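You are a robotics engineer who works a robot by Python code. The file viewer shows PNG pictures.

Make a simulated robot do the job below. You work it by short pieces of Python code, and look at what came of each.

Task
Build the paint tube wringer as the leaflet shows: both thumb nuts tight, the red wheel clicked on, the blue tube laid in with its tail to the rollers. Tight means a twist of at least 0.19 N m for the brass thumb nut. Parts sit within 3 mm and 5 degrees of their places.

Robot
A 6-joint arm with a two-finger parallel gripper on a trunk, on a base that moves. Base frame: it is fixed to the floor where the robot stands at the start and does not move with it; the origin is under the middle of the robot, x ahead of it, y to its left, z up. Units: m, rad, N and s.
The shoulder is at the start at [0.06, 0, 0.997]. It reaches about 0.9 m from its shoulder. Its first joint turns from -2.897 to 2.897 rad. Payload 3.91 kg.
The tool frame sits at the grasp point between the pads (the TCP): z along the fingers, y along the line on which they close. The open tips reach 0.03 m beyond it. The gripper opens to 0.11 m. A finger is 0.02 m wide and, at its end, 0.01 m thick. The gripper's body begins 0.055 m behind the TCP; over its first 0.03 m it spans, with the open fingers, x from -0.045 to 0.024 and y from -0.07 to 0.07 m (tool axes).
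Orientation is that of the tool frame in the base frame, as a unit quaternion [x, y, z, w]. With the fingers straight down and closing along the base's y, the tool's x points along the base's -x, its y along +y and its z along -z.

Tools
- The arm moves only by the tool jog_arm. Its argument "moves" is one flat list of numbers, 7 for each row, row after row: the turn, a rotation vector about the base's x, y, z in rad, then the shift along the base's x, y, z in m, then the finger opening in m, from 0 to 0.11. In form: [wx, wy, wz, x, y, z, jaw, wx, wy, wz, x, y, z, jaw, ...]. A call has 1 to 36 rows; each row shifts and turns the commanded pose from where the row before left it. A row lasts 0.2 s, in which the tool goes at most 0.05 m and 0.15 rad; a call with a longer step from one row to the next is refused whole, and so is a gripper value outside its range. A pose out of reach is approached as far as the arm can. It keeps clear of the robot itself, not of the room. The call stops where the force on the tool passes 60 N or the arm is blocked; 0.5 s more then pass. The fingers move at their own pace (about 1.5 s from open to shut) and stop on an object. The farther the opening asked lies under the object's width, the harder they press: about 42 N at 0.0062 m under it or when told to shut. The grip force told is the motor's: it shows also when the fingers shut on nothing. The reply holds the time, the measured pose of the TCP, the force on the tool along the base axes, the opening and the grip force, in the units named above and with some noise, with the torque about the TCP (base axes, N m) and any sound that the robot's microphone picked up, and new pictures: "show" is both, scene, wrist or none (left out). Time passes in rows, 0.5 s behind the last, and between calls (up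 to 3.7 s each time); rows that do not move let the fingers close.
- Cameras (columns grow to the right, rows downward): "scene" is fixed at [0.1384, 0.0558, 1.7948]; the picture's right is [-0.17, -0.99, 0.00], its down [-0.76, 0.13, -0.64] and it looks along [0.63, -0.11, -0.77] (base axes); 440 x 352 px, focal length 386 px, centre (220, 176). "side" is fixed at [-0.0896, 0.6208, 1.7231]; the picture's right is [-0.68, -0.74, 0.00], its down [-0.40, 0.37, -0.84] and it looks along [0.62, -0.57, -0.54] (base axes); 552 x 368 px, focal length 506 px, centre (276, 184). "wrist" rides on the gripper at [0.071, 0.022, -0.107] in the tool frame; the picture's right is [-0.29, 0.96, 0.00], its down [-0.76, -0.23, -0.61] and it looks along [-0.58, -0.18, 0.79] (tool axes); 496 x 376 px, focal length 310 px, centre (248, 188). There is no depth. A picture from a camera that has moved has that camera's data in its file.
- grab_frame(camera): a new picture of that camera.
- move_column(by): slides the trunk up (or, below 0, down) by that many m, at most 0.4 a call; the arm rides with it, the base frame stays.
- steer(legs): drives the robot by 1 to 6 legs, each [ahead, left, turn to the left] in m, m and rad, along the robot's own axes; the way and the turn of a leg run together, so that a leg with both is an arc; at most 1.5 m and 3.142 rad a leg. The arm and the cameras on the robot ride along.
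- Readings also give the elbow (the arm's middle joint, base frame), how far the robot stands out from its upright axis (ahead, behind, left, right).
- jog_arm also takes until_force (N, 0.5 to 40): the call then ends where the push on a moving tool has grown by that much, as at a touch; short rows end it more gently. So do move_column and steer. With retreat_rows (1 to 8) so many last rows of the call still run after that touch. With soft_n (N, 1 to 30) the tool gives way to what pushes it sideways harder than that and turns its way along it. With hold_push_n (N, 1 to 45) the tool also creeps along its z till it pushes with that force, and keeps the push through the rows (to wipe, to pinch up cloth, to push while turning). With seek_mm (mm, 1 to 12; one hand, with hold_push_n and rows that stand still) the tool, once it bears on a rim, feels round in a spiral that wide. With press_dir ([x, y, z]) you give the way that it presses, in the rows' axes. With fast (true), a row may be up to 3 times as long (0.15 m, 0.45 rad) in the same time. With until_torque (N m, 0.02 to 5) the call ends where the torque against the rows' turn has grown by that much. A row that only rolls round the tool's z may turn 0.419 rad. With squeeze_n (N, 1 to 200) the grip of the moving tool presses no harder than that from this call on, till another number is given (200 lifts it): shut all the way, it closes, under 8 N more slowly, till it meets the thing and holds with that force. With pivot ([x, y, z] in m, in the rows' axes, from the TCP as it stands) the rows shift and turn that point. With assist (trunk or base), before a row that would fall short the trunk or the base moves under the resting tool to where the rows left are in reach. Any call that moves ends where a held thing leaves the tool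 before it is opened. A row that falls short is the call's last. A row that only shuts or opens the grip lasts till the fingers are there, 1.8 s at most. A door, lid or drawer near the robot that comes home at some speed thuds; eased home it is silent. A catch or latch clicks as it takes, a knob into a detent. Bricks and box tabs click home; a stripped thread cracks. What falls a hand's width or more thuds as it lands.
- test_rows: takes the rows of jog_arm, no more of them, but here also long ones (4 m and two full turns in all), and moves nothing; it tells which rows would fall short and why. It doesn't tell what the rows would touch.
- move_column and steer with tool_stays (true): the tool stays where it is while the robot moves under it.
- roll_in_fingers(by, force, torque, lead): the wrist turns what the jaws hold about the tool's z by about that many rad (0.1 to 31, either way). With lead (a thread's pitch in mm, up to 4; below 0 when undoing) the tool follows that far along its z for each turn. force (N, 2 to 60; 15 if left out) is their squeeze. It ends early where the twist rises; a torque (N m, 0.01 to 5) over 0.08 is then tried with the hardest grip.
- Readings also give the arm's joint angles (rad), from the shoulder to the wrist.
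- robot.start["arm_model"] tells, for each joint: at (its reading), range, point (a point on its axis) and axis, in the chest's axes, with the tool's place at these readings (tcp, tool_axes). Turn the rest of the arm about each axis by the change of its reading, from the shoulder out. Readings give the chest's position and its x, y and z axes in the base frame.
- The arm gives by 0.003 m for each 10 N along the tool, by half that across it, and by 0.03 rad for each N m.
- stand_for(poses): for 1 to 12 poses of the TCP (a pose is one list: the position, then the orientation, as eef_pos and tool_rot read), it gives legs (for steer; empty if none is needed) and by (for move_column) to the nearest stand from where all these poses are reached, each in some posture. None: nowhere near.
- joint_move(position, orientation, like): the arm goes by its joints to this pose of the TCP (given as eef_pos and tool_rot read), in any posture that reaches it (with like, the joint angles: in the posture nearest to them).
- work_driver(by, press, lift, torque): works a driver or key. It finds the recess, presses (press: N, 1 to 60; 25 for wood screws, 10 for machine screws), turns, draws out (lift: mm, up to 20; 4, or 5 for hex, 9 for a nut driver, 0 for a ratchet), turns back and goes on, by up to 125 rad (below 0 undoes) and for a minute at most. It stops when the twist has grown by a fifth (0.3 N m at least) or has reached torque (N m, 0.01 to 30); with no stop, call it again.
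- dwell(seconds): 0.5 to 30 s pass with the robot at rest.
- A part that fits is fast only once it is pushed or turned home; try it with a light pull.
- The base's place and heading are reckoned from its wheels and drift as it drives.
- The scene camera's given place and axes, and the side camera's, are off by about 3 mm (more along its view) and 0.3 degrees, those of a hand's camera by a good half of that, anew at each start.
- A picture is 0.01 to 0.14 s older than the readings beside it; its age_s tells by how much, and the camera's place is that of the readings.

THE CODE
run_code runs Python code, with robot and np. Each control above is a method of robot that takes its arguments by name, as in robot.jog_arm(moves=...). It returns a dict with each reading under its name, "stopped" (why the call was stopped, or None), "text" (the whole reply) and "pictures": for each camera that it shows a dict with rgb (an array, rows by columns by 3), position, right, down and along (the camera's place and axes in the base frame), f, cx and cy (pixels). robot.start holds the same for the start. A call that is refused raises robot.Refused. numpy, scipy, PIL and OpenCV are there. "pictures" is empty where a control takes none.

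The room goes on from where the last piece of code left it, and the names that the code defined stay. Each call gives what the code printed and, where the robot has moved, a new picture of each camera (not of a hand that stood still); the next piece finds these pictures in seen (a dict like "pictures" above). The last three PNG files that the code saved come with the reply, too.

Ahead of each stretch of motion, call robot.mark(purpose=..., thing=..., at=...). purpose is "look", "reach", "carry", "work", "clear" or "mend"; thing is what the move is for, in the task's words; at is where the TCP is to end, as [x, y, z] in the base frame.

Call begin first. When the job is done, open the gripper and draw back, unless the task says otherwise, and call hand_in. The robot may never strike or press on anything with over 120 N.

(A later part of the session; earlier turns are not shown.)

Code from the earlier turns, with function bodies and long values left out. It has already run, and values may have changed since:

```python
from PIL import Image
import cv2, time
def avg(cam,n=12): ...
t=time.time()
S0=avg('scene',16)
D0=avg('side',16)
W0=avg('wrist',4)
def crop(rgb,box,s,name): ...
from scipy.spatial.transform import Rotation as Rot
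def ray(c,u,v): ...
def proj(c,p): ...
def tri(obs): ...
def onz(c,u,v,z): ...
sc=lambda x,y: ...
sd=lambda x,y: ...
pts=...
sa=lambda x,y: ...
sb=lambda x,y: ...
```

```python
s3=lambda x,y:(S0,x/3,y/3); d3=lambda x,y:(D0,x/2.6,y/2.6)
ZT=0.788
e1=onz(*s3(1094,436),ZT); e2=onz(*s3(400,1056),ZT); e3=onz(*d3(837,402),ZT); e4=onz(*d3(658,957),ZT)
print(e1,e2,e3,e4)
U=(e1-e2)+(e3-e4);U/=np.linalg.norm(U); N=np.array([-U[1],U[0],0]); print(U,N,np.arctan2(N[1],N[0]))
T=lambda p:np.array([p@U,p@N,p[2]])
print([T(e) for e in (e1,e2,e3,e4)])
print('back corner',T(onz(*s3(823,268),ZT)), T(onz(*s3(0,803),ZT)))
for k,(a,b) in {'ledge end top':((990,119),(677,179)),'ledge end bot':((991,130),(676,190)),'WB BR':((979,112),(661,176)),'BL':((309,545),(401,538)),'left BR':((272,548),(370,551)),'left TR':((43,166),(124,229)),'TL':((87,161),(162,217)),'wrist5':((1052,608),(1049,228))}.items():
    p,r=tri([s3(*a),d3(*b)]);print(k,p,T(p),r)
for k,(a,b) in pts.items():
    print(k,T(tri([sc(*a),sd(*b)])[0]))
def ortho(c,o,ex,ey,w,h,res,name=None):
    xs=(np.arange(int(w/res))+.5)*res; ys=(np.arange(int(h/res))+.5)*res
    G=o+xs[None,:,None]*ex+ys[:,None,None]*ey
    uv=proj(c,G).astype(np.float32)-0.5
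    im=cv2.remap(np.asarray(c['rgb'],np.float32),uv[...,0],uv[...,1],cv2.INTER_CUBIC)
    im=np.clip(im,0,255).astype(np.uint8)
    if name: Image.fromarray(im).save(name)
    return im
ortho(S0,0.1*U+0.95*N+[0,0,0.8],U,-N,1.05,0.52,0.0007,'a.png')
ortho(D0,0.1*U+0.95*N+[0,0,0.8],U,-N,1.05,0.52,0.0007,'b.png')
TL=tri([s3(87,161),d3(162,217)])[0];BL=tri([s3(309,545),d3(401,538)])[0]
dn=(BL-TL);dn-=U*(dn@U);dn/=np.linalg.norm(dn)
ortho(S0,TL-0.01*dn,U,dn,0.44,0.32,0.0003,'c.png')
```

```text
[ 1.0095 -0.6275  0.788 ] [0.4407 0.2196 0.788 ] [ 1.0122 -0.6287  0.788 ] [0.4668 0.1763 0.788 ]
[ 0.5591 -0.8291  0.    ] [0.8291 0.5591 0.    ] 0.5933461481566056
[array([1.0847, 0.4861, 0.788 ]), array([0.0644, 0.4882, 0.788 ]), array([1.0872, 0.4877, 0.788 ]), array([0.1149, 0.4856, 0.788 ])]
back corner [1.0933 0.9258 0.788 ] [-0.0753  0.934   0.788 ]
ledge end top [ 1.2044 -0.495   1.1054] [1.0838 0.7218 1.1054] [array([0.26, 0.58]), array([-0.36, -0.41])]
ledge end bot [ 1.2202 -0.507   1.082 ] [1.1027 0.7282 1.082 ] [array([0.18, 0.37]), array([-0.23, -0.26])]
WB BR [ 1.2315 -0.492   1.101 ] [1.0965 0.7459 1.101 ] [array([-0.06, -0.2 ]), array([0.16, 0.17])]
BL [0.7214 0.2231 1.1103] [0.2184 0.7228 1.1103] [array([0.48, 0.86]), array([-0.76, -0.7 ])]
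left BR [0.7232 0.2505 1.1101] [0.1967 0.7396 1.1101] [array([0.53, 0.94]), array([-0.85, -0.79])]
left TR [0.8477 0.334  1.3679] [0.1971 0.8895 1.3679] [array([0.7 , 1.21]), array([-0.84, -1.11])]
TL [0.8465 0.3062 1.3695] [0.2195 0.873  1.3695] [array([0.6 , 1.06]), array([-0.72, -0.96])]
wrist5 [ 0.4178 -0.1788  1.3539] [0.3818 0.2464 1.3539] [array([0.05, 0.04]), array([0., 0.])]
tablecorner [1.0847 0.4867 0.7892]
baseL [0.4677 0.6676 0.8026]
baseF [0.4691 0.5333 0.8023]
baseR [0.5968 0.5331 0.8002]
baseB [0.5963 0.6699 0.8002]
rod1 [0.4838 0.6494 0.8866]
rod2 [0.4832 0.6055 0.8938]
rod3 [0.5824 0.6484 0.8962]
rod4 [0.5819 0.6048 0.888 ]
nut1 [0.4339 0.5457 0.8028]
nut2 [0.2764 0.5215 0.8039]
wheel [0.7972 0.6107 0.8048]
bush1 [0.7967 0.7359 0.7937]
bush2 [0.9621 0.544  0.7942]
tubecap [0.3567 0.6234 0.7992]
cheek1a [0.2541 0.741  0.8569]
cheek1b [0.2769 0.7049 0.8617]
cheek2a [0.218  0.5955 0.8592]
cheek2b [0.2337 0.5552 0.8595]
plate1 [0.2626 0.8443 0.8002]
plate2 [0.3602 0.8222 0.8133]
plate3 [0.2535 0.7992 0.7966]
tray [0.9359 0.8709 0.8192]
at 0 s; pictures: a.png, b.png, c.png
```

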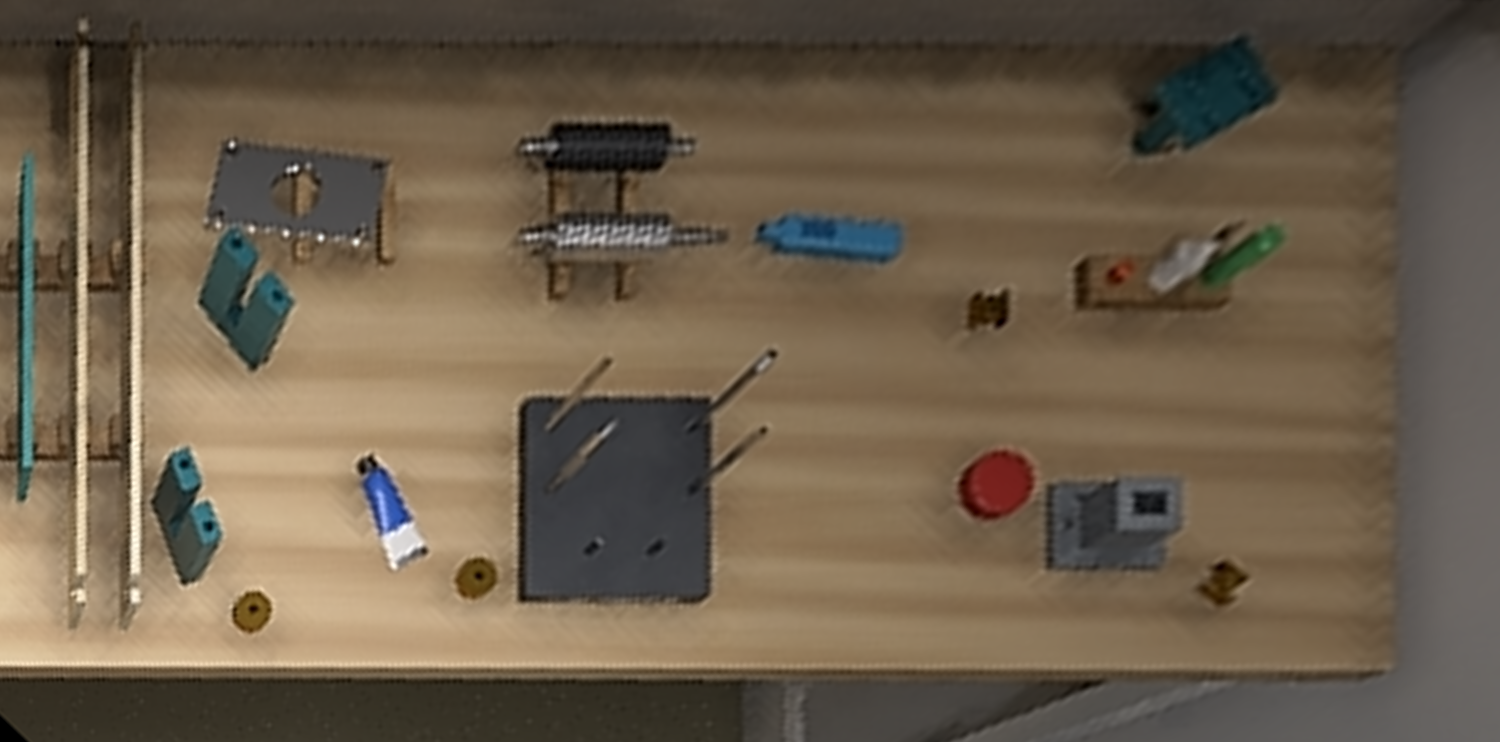

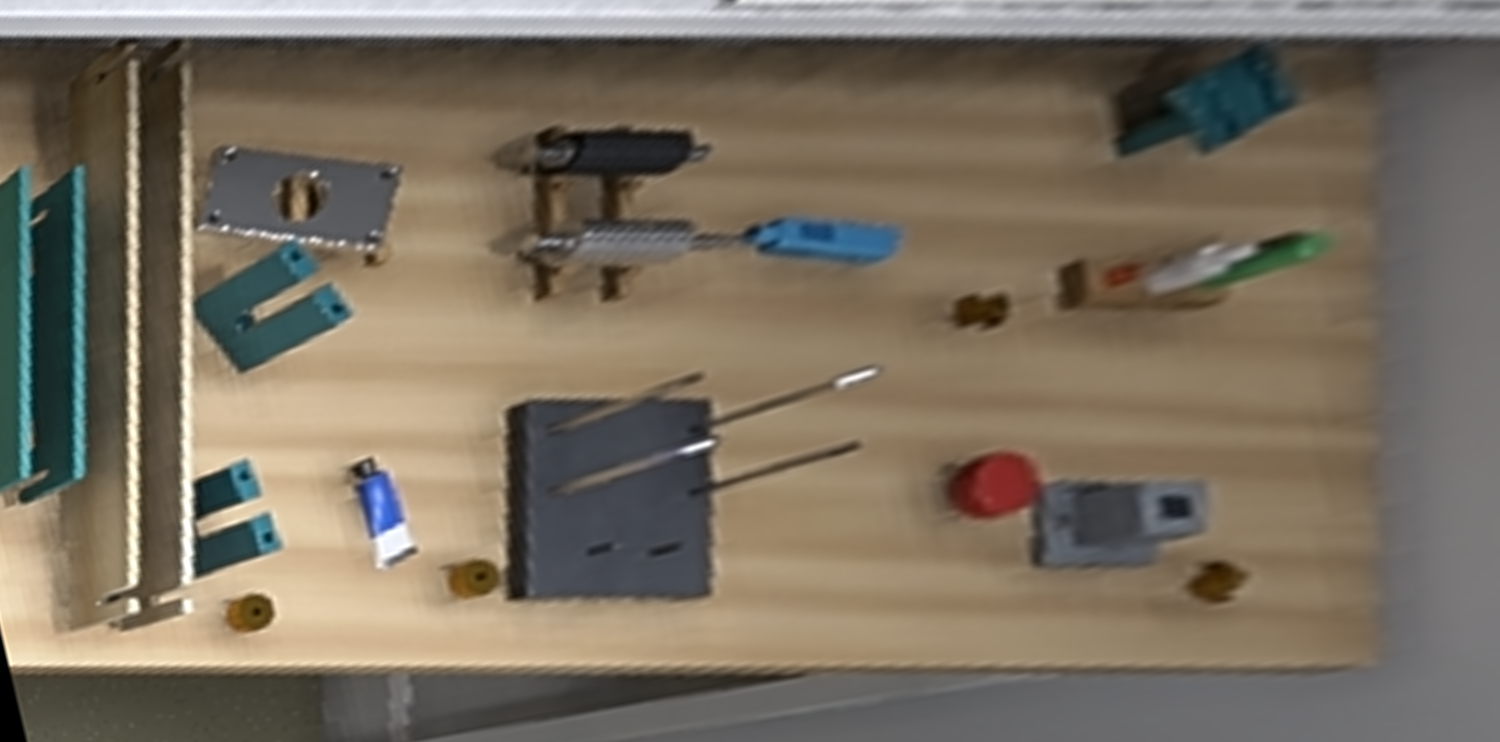

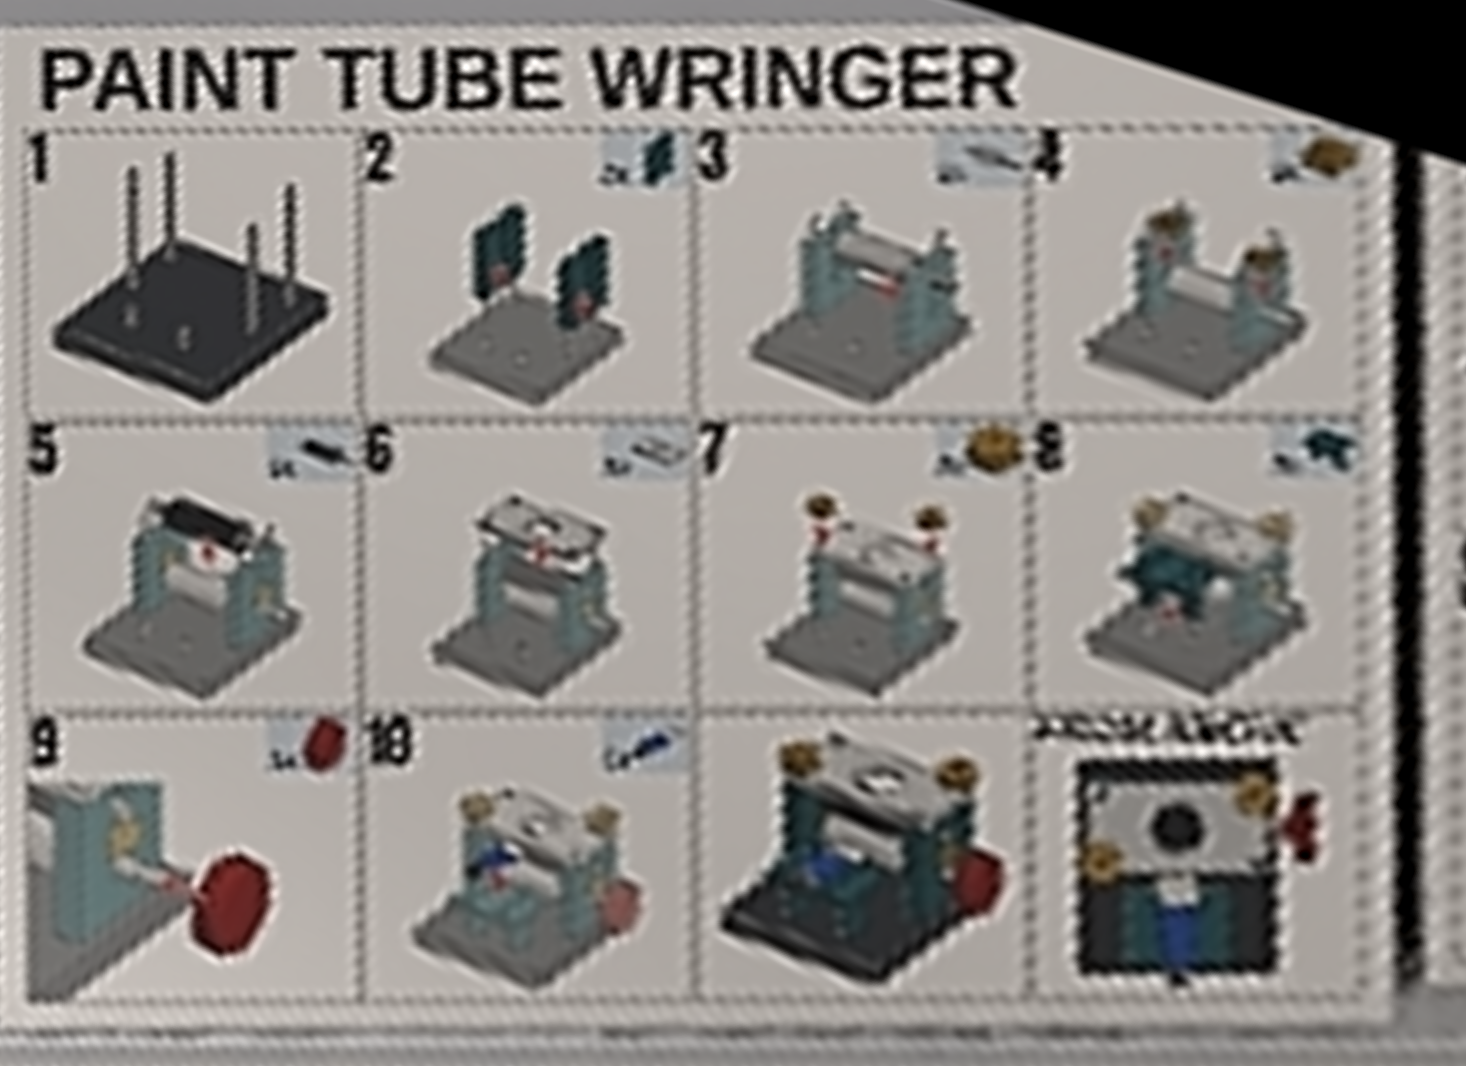

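```python
AM=robot.start['arm_model']
q0=np.array(AM['at']);QR=np.array(AM['range']);AP=np.array(AM['point']);AX=np.array(AM['axis'])
def rv(v): return Rot.from_rotvec(v).as_matrix()
def fk(q):
    R=np.eye(3);t=np.zeros(3);fr=[]
    for i in range(7):
        if i!=2:
            Ri=rv(AX[i]/np.linalg.norm(AX[i])*(q[i]-q0[i])); ti=AP[i]-Ri@AP[i]
            t=R@ti+t;R=R@Ri
        fr.append((R.copy(),t.copy()))
    return R@np.array(AM['tcp'])+t,R@np.array(AM['tool_axes']).T,fr
ch=np.array(robot.start['chest position'])
def draw(c,box,s,polys,name,pts=(),gain=1.0,gamma=1.0):
    a=np.asarray(c['rgb'],np.float32)[box[1]:box[3],box[0]:box[2]]
    a=cv2.resize(a,None,fx=s,fy=s,interpolation=cv2.INTER_CUBIC)
    a=np.ascontiguousarray((255*(np.clip(a*gain,0,255)/255)**gamma).astype(np.uint8))
    for pl in polys:
        uv=(proj(c,np.array(pl))-box[:2])*s-0.5
        cv2.polylines(a,[np.round(uv*16).astype(np.int32)],False,(255,0,255),1,cv2.LINE_AA,4)
    for p in pts:
        uv=(proj(c,np.array(p))-box[:2])*s-0.5
        cv2.circle(a,tuple(int(x) for x in np.round(uv*16)),40,(255,0,0),-1,cv2.LINE_AA,4)
    if name: Image.fromarray(a).save(name)
    return a
def circ(p,ax,r,n=40):
    ax=np.array(ax,float);ax/=np.linalg.norm(ax);e=np.cross(ax,[0.3,0.5,0.81]);e/=np.linalg.norm(e);f=np.cross(ax,e)
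    t=np.linspace(0,2*np.pi,n);return p+r*(np.cos(t)[:,None]*e+np.sin(t)[:,None]*f)
def boxl(p,R,lo,hi):
    L=[];c=[lo,hi]
    for k in range(3):
        for i in (0,1):
            for j in (0,1):
                a=np.zeros(3);b=np.zeros(3);a[k]=lo[k];b[k]=hi[k]
                a[(k+1)%3]=b[(k+1)%3]=c[i][(k+1)%3];a[(k+2)%3]=b[(k+2)%3]=c[j][(k+2)%3]
                L.append([p+R@a,p+R@b])
    return L
w=ch+AP[5];tp=ch+AM['tcp'];Rt=np.array(AM['tool_axes']).T
polys=[circ(w+s*0.04*AX[5],AX[5],0.036) for s in(-1,1)]+[circ(w-d*AX[4],AX[4],0.04) for d in (0.06,0.15,0.22)]+boxl(tp,Rt,[-.045,-.07,-.085],[.024,.07,-.055])+[circ(tp+Rt@[0.071,0.022,-0.107],D0['along'],0.025)]+[circ(tp+Rt@[0,0,-.12],[0,0,1],.04)]
draw(D0,(360,50,552,240),6,polys,'a.png');draw(S0,(280,170,440,352),6,polys,'b.png')
print('stool foot',T(onz(W0,230/2.4,62/2.4,0)),'wall',T(onz(W0,20/2.4,82/2.4,0)),T(onz(W0,490/2.4,385/2.4,0)),T(onz(*d3(1200,825),0)),'leg',T(onz(*d3(792,797),0)))
for z in (0.45,0.6): print('stool seat',T(onz(*d3(1392,900),z)),T(onz(*d3(1410,748),z)),T(onz(W0,40/2.4,10/2.4,z)))
crop(D0['rgb'],(100,170,190,260),12,'c.png')
```

```text
stool foot [ 0.8524 -0.1262  0.    ] wall [ 1.0838 -0.3661  0.    ] [1.0824 0.5065 0.    ] [ 1.1609 -0.1695  0.    ] leg [1.0624 0.5246 0.    ]
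stool seat [ 0.6406 -0.269   0.45  ] [ 0.9191 -0.3408  0.45  ] [ 0.7365 -0.1764  0.45  ]
stool seat [ 0.4986 -0.2052  0.6   ] [ 0.7443 -0.2685  0.6   ] [ 0.6613 -0.1122  0.6   ]
at 0 s; pictures: a.png, b.png, c.png
```

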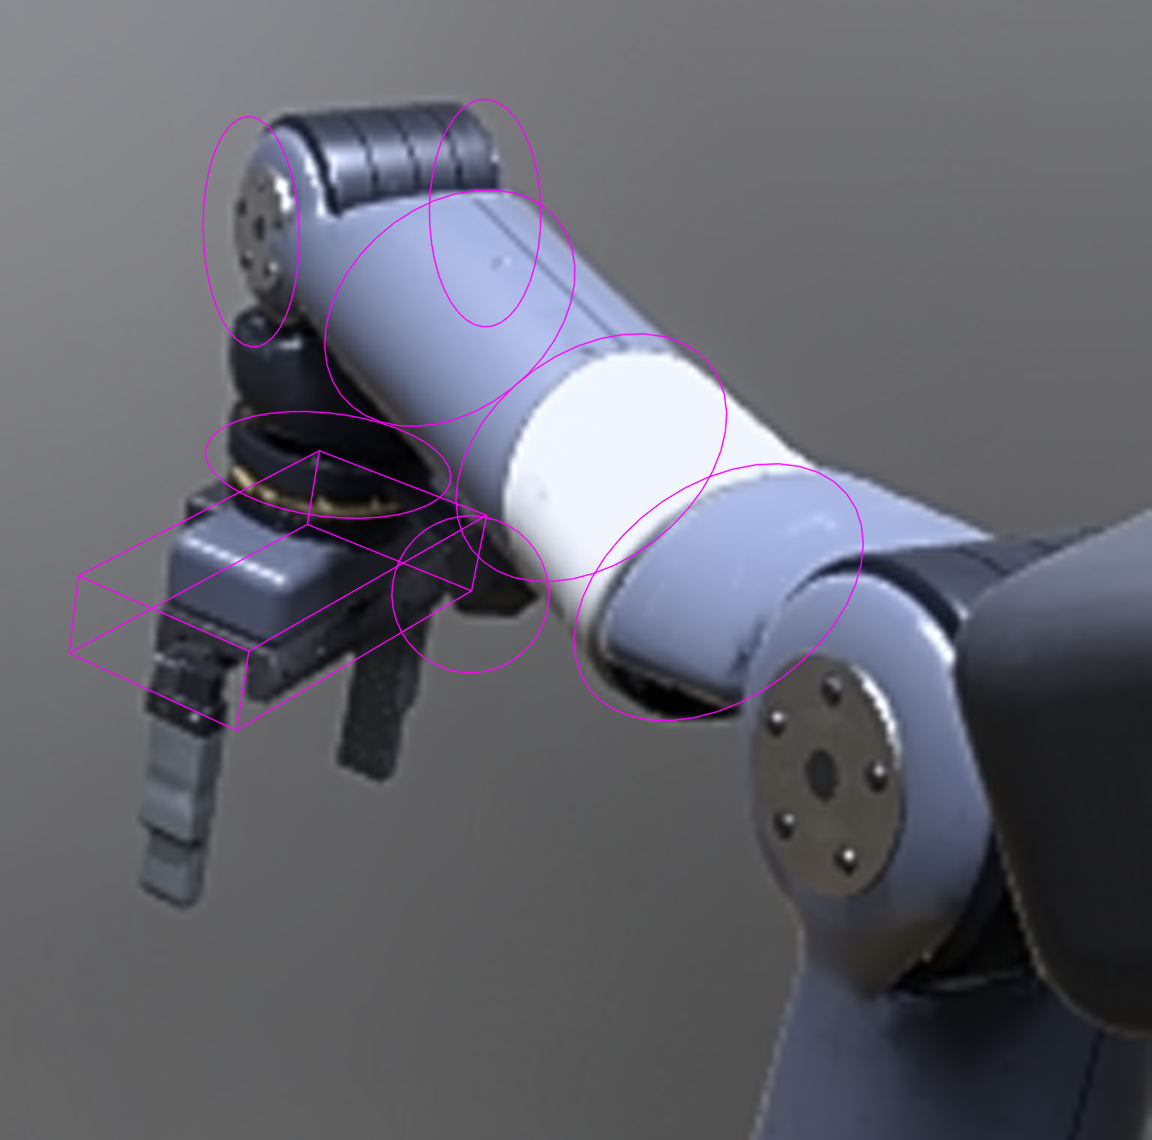

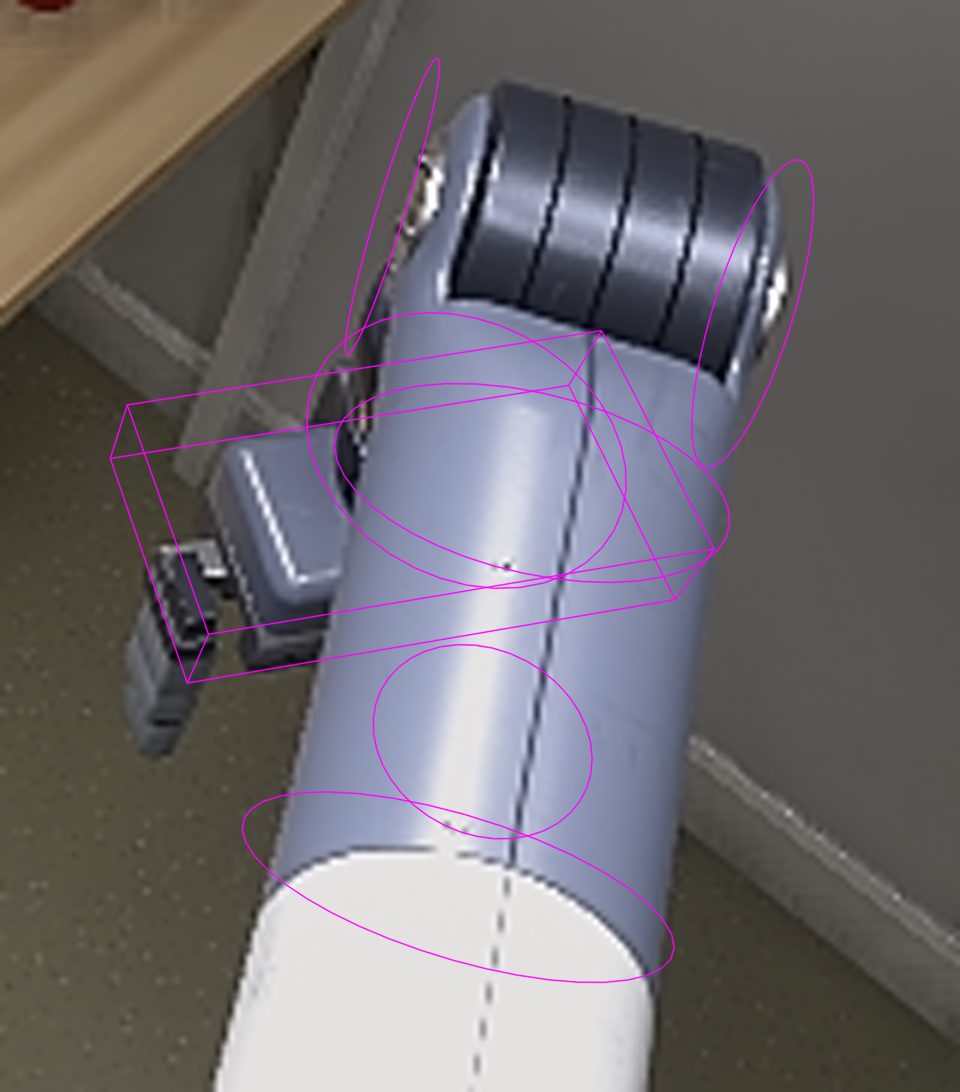

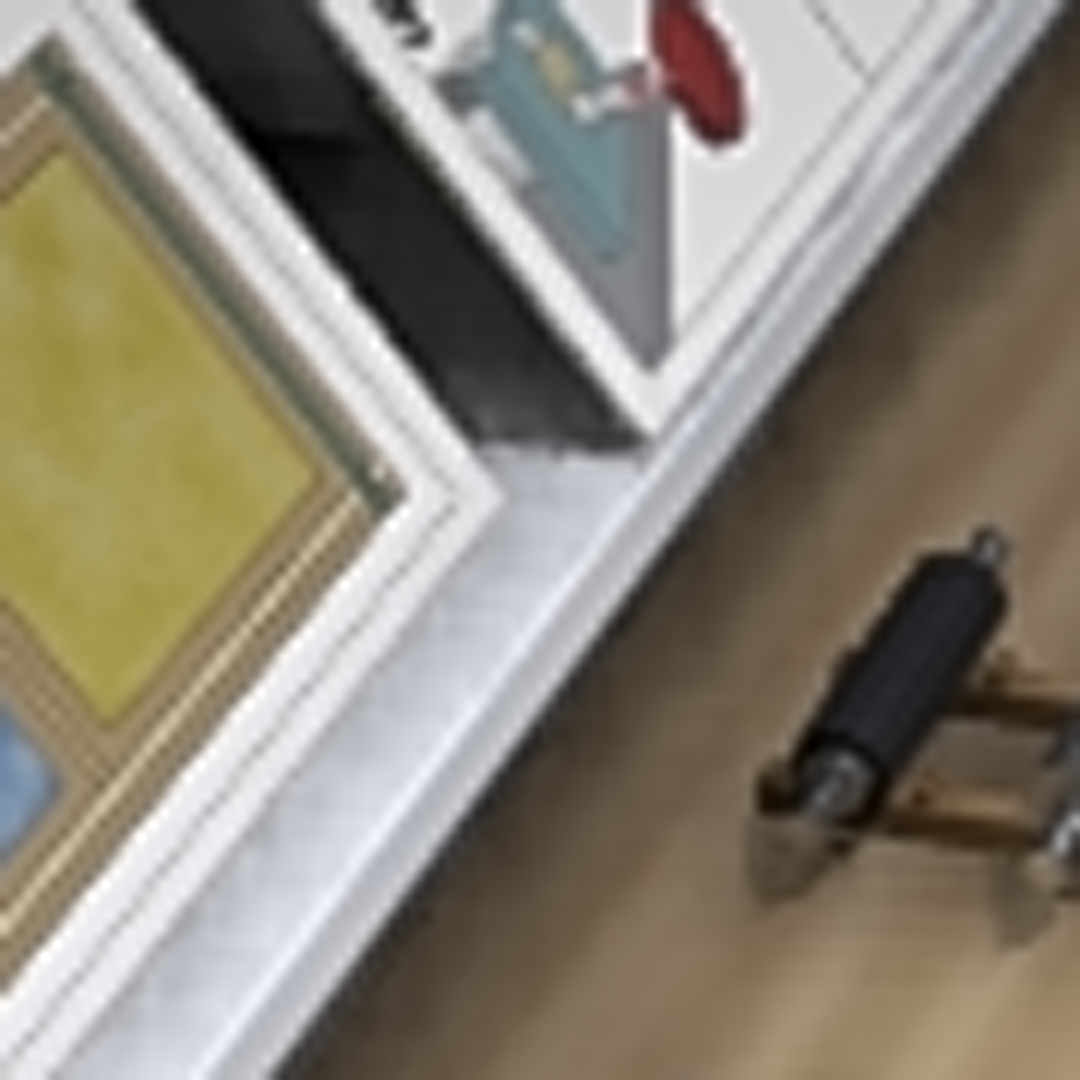

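```python
from scipy.optimize import least_squares
RT=np.array([U,N,[0,0,1]])   # base -> table
def onplane(c,u,v,n,d):
    o,r=ray(c,u,v);return o+r*(d-o@n)/(r@n)
for (x1,y1),(x2,y2) in [((213,1080),(278,1080)),((590,545),(660,545))]:
    p=onz(D0,100+x1/12,170+y1/12,1.108);print(T(p),T(onplane(D0,100+x2/12,170+y2/12,N,p@N)))
def ori(phi,tilt=0,roll=0):
    # table frame. phi: azimuth of camera side; tilt>0 raises camera (wrist leans away from it)
    p=np.radians(phi);x=np.array([np.cos(p),np.sin(p),0]);z=np.array([0,0,-1.]);y=np.cross(z,x)
    return rv(x*np.radians(roll))@np.array([x,y,z]).T@rv([0,np.radians(tilt),0])
def ik(p,R,chest,qi=None):
    cp,cR=chest;pl=cR.T@(p-cp);Rl=cR.T@R
    if qi is None:
        w=pl-0.205*Rl[:,2];j1=-np.arctan2(w[1],w[0]-0.06)
        j6=-(np.arctan2(-Rl[1,0],-Rl[0,0])+j1);j6=(j6+np.pi)%(2*np.pi)-np.pi
        qi=np.array([j1,0.5,0,1.0,0,1.6,j6])
    idx=[0,1,3,4,5,6]
    def f(x):
        q=np.zeros(7);q[idx]=x;a,b,_=fk(q)
        return np.r_[a-pl,0.2*Rot.from_matrix(b@Rl.T).as_rotvec()]
    s=least_squares(f,np.clip(qi[idx],QR[idx,0]+1e-4,QR[idx,1]-1e-4),bounds=(QR[idx,0],QR[idx,1]))
    q=np.zeros(7);q[idx]=s.x;return q,np.linalg.norm(s.fun)
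# surface points of the arm at the start readings
FA=np.vstack([circ(AP[5]-d*AX[4],AX[4],0.036 if d<0.2 else 0.04,17) for d in np.arange(0.02,0.24,0.015)]+[circ(AP[5]+s*AX[5],AX[5],r,25) for s,r in ((-.037,.018),(-.03,.032),(0,.032),(.03,.032),(.037,.018))])
HD=np.vstack([circ(np.array([0,0,z]),[0,0,1],0.037,25) for z in np.arange(-.18,-.09,.015)]+[np.array([[x,y,z] for x in(-.024,.024) for y in np.linspace(-.07,.07,9) for z in(-.055,-.1)])]+[np.array([[-.045,y,z] for y in np.linspace(-.04,.04,5) for z in(-.055,-.1)])]+[np.array([0.08,0.025,-0.12])+0.03*v/np.linalg.norm(v) for v in np.random.RandomState(0).randn(60,3)])
LED=[0.712,1.092,1.108]
def ledge_d(P):
    d1=np.hypot(np.maximum(LED[0]-P[:,1],0),np.maximum(np.maximum(LED[1]-P[:,2],P[:,2]-LED[2]),0))
    d2=np.where(P[:,2]>LED[1],(LED[0]+0.01-P[:,1])*0.866+(P[:,2]-LED[2])*0.5,1)
    d2=np.where((P[:,2]>LED[2])&((P[:,1]-LED[0])*0.5+(P[:,2]-LED[2])*0.866>0),d2,1)
    return np.minimum(d1,d2).min()
def clear(p,R,chest,qi=None):
    q,e=ik(p,R,chest,qi);_,_,fr=fk(q)
    F=(FA@fr[4][0].T+fr[4][1])@chest[1].T+chest[0];H=HD@R.T+p
    return q,e,min(ledge_d(F),ledge_d(H)),H[:,2].min()-ZT,0.928-max(H[:,1].max(),F[:,1].max())
RH=rv([0,0,np.pi/2])
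poses={'cheek1':([.2655,.723,.845],ori(33,15)),'cheek1b':([.2655,.723,.845],ori(-147,-15)),'cheek2':([.226,.575,.85],ori(21,0)),'over':([.582,.627,.96],ori(0,15)),'overL':([.483,.627,.96],ori(0,0)),
'steel':([.53,.775,.832],ori(0,0)),'black':([.525,.84,.832],ori(0,0)),'black15':([.525,.835,.832],ori(0,0,15)),'plate':([.307,.816,.83],ori(-8,0)),'plate25':([.317,.816,.825],ori(172,25)),
'bush1':([.797,.73,.83],ori(-90,-15)),'bush2':([.962,.544,.83],ori(-60,0)),'nut':([.582,.649,.93],ori(-90,0)),'tray':([.91,.85,.85],ori(-120,-25)),'wheel':([.65,.627,.84],ori(180,45)),'wheelp':([.785,.61,.82],ori(180,-45))}
for st in ([.56,.18,.76],[.60,.18,.76],[.60,.22,.76]):
    print(st)
    for k,(p,R) in poses.items():
        q,e,d,t,wl=clear(np.array(p),R,(np.array(st),RH));print('  ',k,np.round(q,2),'err %.3f ledge %.3f table %.3f wall %.3f'%(e,d,t,wl))
a=draw(S0,(240,90,280,130),16,[],None,gamma=0.6);b=draw(D0,(192,138,232,178),16,[],None,gamma=0.6)
Image.fromarray(np.hstack([a,b])).save('a.png')
```

```text
[0.0494 0.7151 1.108 ] [0.0654 0.7151 1.0943]
[0.1892 0.7191 1.108 ] [0.2122 0.7191 1.0915]
[0.56, 0.18, 0.76]
   cheek1 [-0.64  0.76  0.    0.72 -0.26  1.67 -1.53] err 0.000 ledge 0.011 table 0.098 wall 0.141
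   cheek1b [-0.64  0.76  0.    0.72 -0.26  1.67  1.61] err 0.000 ledge 0.011 table 0.104 wall 0.141
   cheek2 [-0.78  0.47  0.    1.14  0.    1.53 -1.15] err 0.000 ledge 0.098 table 0.117 wall 0.279
   over [-0.08  0.23  0.    1.14 -0.27  1.78 -1.55] err 0.000 ledge 0.033 table 0.213 wall 0.231
   overL [-0.2   0.25  0.    1.1  -0.    1.79 -1.37] err 0.000 ledge 0.035 table 0.227 wall 0.231
   steel [-0.06  0.66  0.    0.9  -0.    1.57 -1.51] err 0.000 ledge 0.020 table 0.099 wall 0.083
   black [-0.06  0.89  0.    0.51 -0.    1.74 -1.51] err 0.000 ledge 0.023 table 0.099 wall 0.018
   black15 [-0.06  0.69  0.    0.89 -0.02  1.31 -1.5 ] err 0.000 ledge 0.026 table 0.079 wall 0.040
   plate [-0.41  1.04  0.    0.25  0.    1.85 -1.02] err 0.000 ledge 0.025 table 0.097 wall 0.039
   plate25 [-0.27  0.83  0.    0.7   0.4   1.44  1.96] err 0.000 ledge 0.040 table 0.068 wall 0.043
   bush1 [ 0.5   0.55  0.    1.1   0.13  1.26 -0.52] err 0.000 ledge 0.033 table 0.089 wall 0.169
   bush2 [ 0.92  0.57  0.    1.06 -0.    1.52 -1.45] err 0.000 ledge 0.134 table 0.097 wall 0.325
   nut [ 0.05  0.28  0.    1.15 -0.    1.71 -0.05] err 0.000 ledge 0.026 table 0.197 wall 0.234
   tray [ 0.52  0.97  0.    0.38 -0.    1.35  0.  ] err 0.000 ledge 0.024 table 0.102 wall 0.043
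   wheel [0.55 0.46 0.   1.36 0.66 1.75 1.  ] err 0.000 ledge 0.094 table 0.059 wall 0.231
   wheelp [ 0.21  0.3   0.    1.65 -0.85  1.16  1.71] err 0.000 ledge 0.119 table 0.031 wall 0.248
[0.6, 0.18, 0.76]
   cheek1 [-0.7   0.86  0.    0.56 -0.26  1.75 -1.5 ] err 0.000 ledge 0.011 table 0.098 wall 0.141
   cheek1b [-0.7   0.86  0.    0.56 -0.26  1.75  1.65] err 0.000 ledge 0.011 table 0.104 wall 0.141
   cheek2 [-0.84  0.56  0.    1.02  0.    1.57 -1.1 ] err 0.000 ledge 0.098 table 0.117 wall 0.279
   over [-0.18  0.24  0.    1.13 -0.27  1.81 -1.45] err 0.000 ledge 0.033 table 0.213 wall 0.231
   overL [-0.29  0.28  0.    1.07  0.    1.8  -1.28] err 0.000 ledge 0.035 table 0.227 wall 0.231
   steel [-0.13  0.67  0.    0.89 -0.    1.58 -1.44] err 0.000 ledge 0.020 table 0.099 wall 0.083
   black [-0.12  0.91  0.    0.48 -0.    1.75 -1.45] err 0.000 ledge 0.023 table 0.099 wall 0.018
   black15 [-0.14  0.7   0.    0.87 -0.04  1.32 -1.43] err 0.000 ledge 0.026 table 0.079 wall 0.040
   plate [-0.47  1.15  0.    0.03  0.    1.95 -0.96] err 0.003 ledge 0.026 table 0.097 wall 0.039
   plate25 [-0.34  0.88  0.    0.62  0.39  1.44  2.04] err 0.000 ledge 0.040 table 0.068 wall 0.043
   bush1 [ 0.42  0.5   0.    1.18  0.11  1.23 -0.45] err 0.000 ledge 0.034 table 0.089 wall 0.169
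   bush2 [ 0.87  0.48  0.    1.19 -0.    1.47 -1.4 ] err 0.000 ledge 0.134 table 0.097 wall 0.325
   nut [-0.04  0.28  0.    1.15 -0.    1.71  0.04] err 0.000 ledge 0.026 table 0.197 wall 0.234
   tray [ 0.46  0.88  0.    0.54 -0.03  1.28  0.06] err 0.000 ledge 0.024 table 0.102 wall 0.043
   wheel [0.47 0.41 0.   1.43 0.69 1.68 1.04] err 0.000 ledge 0.093 table 0.059 wall 0.231
   wheelp [ 0.11  0.28  0.    1.67 -0.84  1.23  1.78] err 0.000 ledge 0.119 table 0.031 wall 0.248
[0.6, 0.22, 0.76]
   cheek1 [-0.74  0.74  0.    0.75 -0.26  1.68 -1.43] err 0.000 ledge 0.011 table 0.098 wall 0.141
   cheek1b [-0.74  0.74  0.    0.75 -0.26  1.68  1.71] err 0.000 ledge 0.011 table 0.104 wall 0.141
   cheek2 [-0.9   0.48  0.    1.12  0.    1.54 -1.04] err 0.000 ledge 0.098 table 0.117 wall 0.279
   over [-0.2   0.13  0.    1.25 -0.26  1.8  -1.42] err 0.000 ledge 0.033 table 0.213 wall 0.231
   overL [-0.33  0.17  0.    1.19  0.    1.78 -1.25] err 0.000 ledge 0.035 table 0.227 wall 0.231
   steel [-0.14  0.56  0.    1.07 -0.    1.52 -1.43] err 0.000 ledge 0.016 table 0.099 wall 0.083
   black [-0.13  0.76  0.    0.75 -0.    1.63 -1.44] err 0.000 ledge 0.021 table 0.099 wall 0.018
   black15 [-0.15  0.58  0.    1.05 -0.04  1.25 -1.41] err 0.000 ledge 0.022 table 0.079 wall 0.040
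   plate [-0.5   0.94  0.    0.44  0.    1.76 -0.93] err 0.000 ledge 0.025 table 0.097 wall 0.039
   plate25 [-0.36  0.75  0.    0.85  0.39  1.35  2.02] err 0.000 ledge 0.040 table 0.068 wall 0.043
   bush1 [ 0.46  0.4   0.    1.31  0.12  1.19 -0.49] err 0.000 ledge 0.034 table 0.089 wall 0.169
   bush2 [ 0.94  0.41  0.    1.28 -0.    1.45 -1.46] err 0.000 ledge 0.134 table 0.097 wall 0.325
   nut [-0.05  0.17  0.    1.28 -0.    1.69  0.05] err 0.000 ledge 0.026 table 0.197 wall 0.234
   tray [ 0.49  0.75  0.    0.77 -0.01  1.19  0.03] err 0.000 ledge 0.022 table 0.102 wall 0.043
   wheel [0.51 0.32 0.   1.55 0.67 1.69 0.99] err 0.000 ledge 0.094 table 0.059 wall 0.231
   wheelp [ 0.12  0.18  0.    1.79 -0.85  1.21  1.78] err 0.000 ledge 0.119 table 0.031 wall 0.248
at 0 s; pictures: a.png
```

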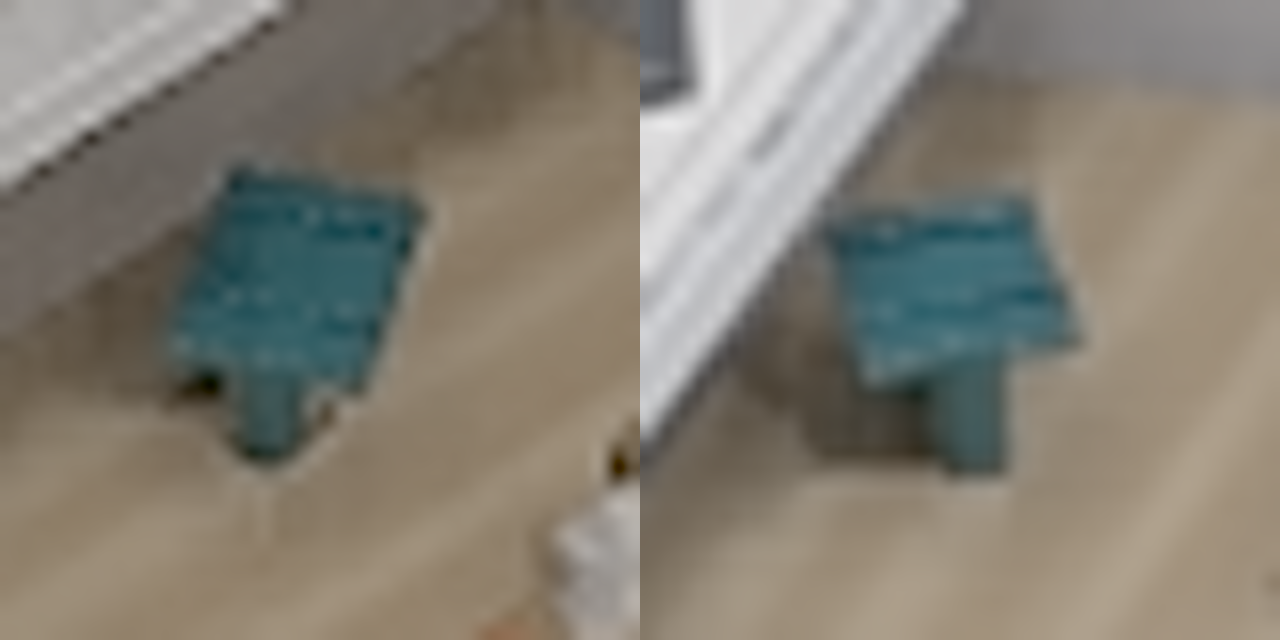

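```python
B=lambda p:RT.T@np.asarray(p,float)
def mark(purpose,thing,p): robot.mark(purpose=purpose,thing=thing,at=[float(round(x,4)) for x in B(p)])
mark('reach','wringer parts on the table',[0.765,0.58,1.149])
r=robot.steer(legs=[[0,0,0.5933],[0.185,-0.56,0]])
print(r['text'])
S1=avg('scene',8);D1=avg('side',8);W1=avg('wrist',4)
for c in (S1,D1,W1): print({a:b for a,b in c.items() if a!='rgb'},T(c['position']))
R1=r
```

```text
clock: 5.0
eef_pos: [0.9018, -0.3221, 1.15]
tool_rot: [-0.285, 0.959, 0.0, -0.001]
force: [-0.5, 1.0, 0.1]
torque: [-0.02, 0.0, 0.01]
opening: 0.1099
grip_force: 0.0
joint angles: [0.546, 0.234, 0.0, 1.258, 0.0, 1.649, -0.548]
elbow: [0.5668, -0.334, 1.3575]
trunk travel left (down, up): [-0.437, 0.153]
robot x, y, heading: [0.4594, -0.3682, 0.58]
stands out: [0.449, 0.296, 0.296, 0.296]
chest position: [0.459, -0.3682, 0.9955]
chest axes: [[0.8378, 0.5459, -0.0004], [-0.5459, 0.8378, -0.0003], [0.0001, 0.0004, 1.0]]
{'position': array([0.1384, 0.0558, 1.7948]), 'right': array([-0.171 , -0.9853,  0.    ]), 'down': array([-0.7598,  0.1319, -0.6366]), 'along': array([ 0.6272, -0.1089, -0.7712]), 'f': 385.6, 'cx': 220.0, 'cy': 176.0, 'age_s': 0.111, 'std': np.float32(0.6908771), 'clock': None} [0.0311 0.1459 1.7948]
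{'position': array([-0.0896,  0.6208,  1.7231]), 'right': array([-0.6775, -0.7356,  0.    ]), 'down': array([-0.3981,  0.3666, -0.8409]), 'along': array([ 0.6185, -0.5697, -0.5412]), 'f': 505.5, 'cx': 276.0, 'cy': 184.0, 'age_s': 0.082, 'std': np.float32(0.69054854), 'clock': None} [-0.5648  0.2728  1.7231]
{'position': array([ 0.8306, -0.3442,  1.2548]), 'right': array([-0.2802,  0.9599, -0.0003]), 'down': array([0.7619, 0.2225, 0.6082]), 'along': array([ 0.584 ,  0.1702, -0.7938]), 'f': 309.5, 'cx': 248.0, 'cy': 188.0, 'age_s': 0.088, 'std': np.float32(3.7401545), 'clock': None} [0.7498 0.4962 1.2548]
at 5 s; pictures: scene, wrist, side
```

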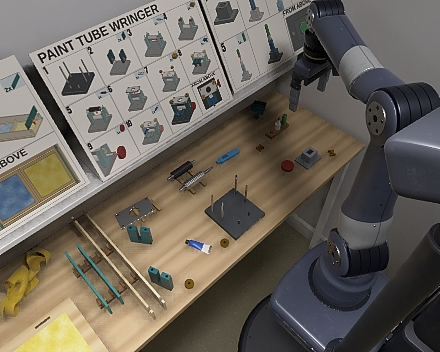

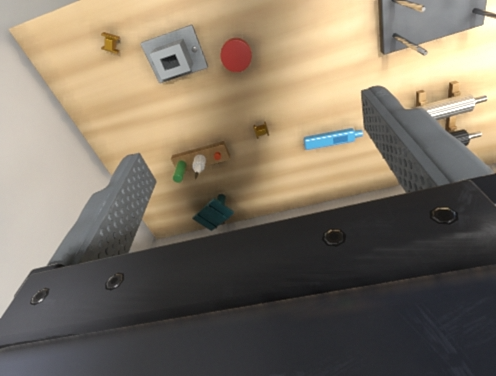

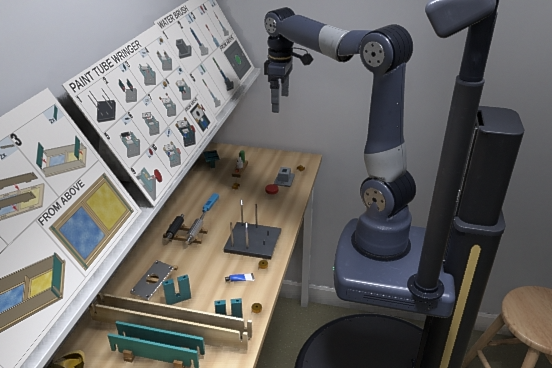

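```python
ortho(W1,0.45*U+0.95*N+[0,0,0.8],U,-N,0.7,0.52,0.0005,'a.png')
crop(W1['rgb'],(0,0,496,260),3,'b.png')
ch=np.array(r['chest position']);cR=np.array(r['chest axes']).T
tp=np.array(r['eef_pos']);Rt=Rot.from_quat(r['tool_rot']).as_matrix()
w=ch+cR@AP[5]
polys=[circ(w+s*0.036*cR@AX[5],cR@AX[5],0.018) for s in(-1,1)]+boxl(tp,Rt,[-.01,.055,-.03],[.01,.065,.03])+boxl(tp,Rt,[-.01,-.065,-.03],[.01,-.055,.03])
draw(D1,(240,0,360,125),9,polys,'c.png',pts=[tp+Rt@[0.071,0.022,-0.107]],gamma=0.7)
```

```text
at 5 s; pictures: a.png, b.png, c.png
```

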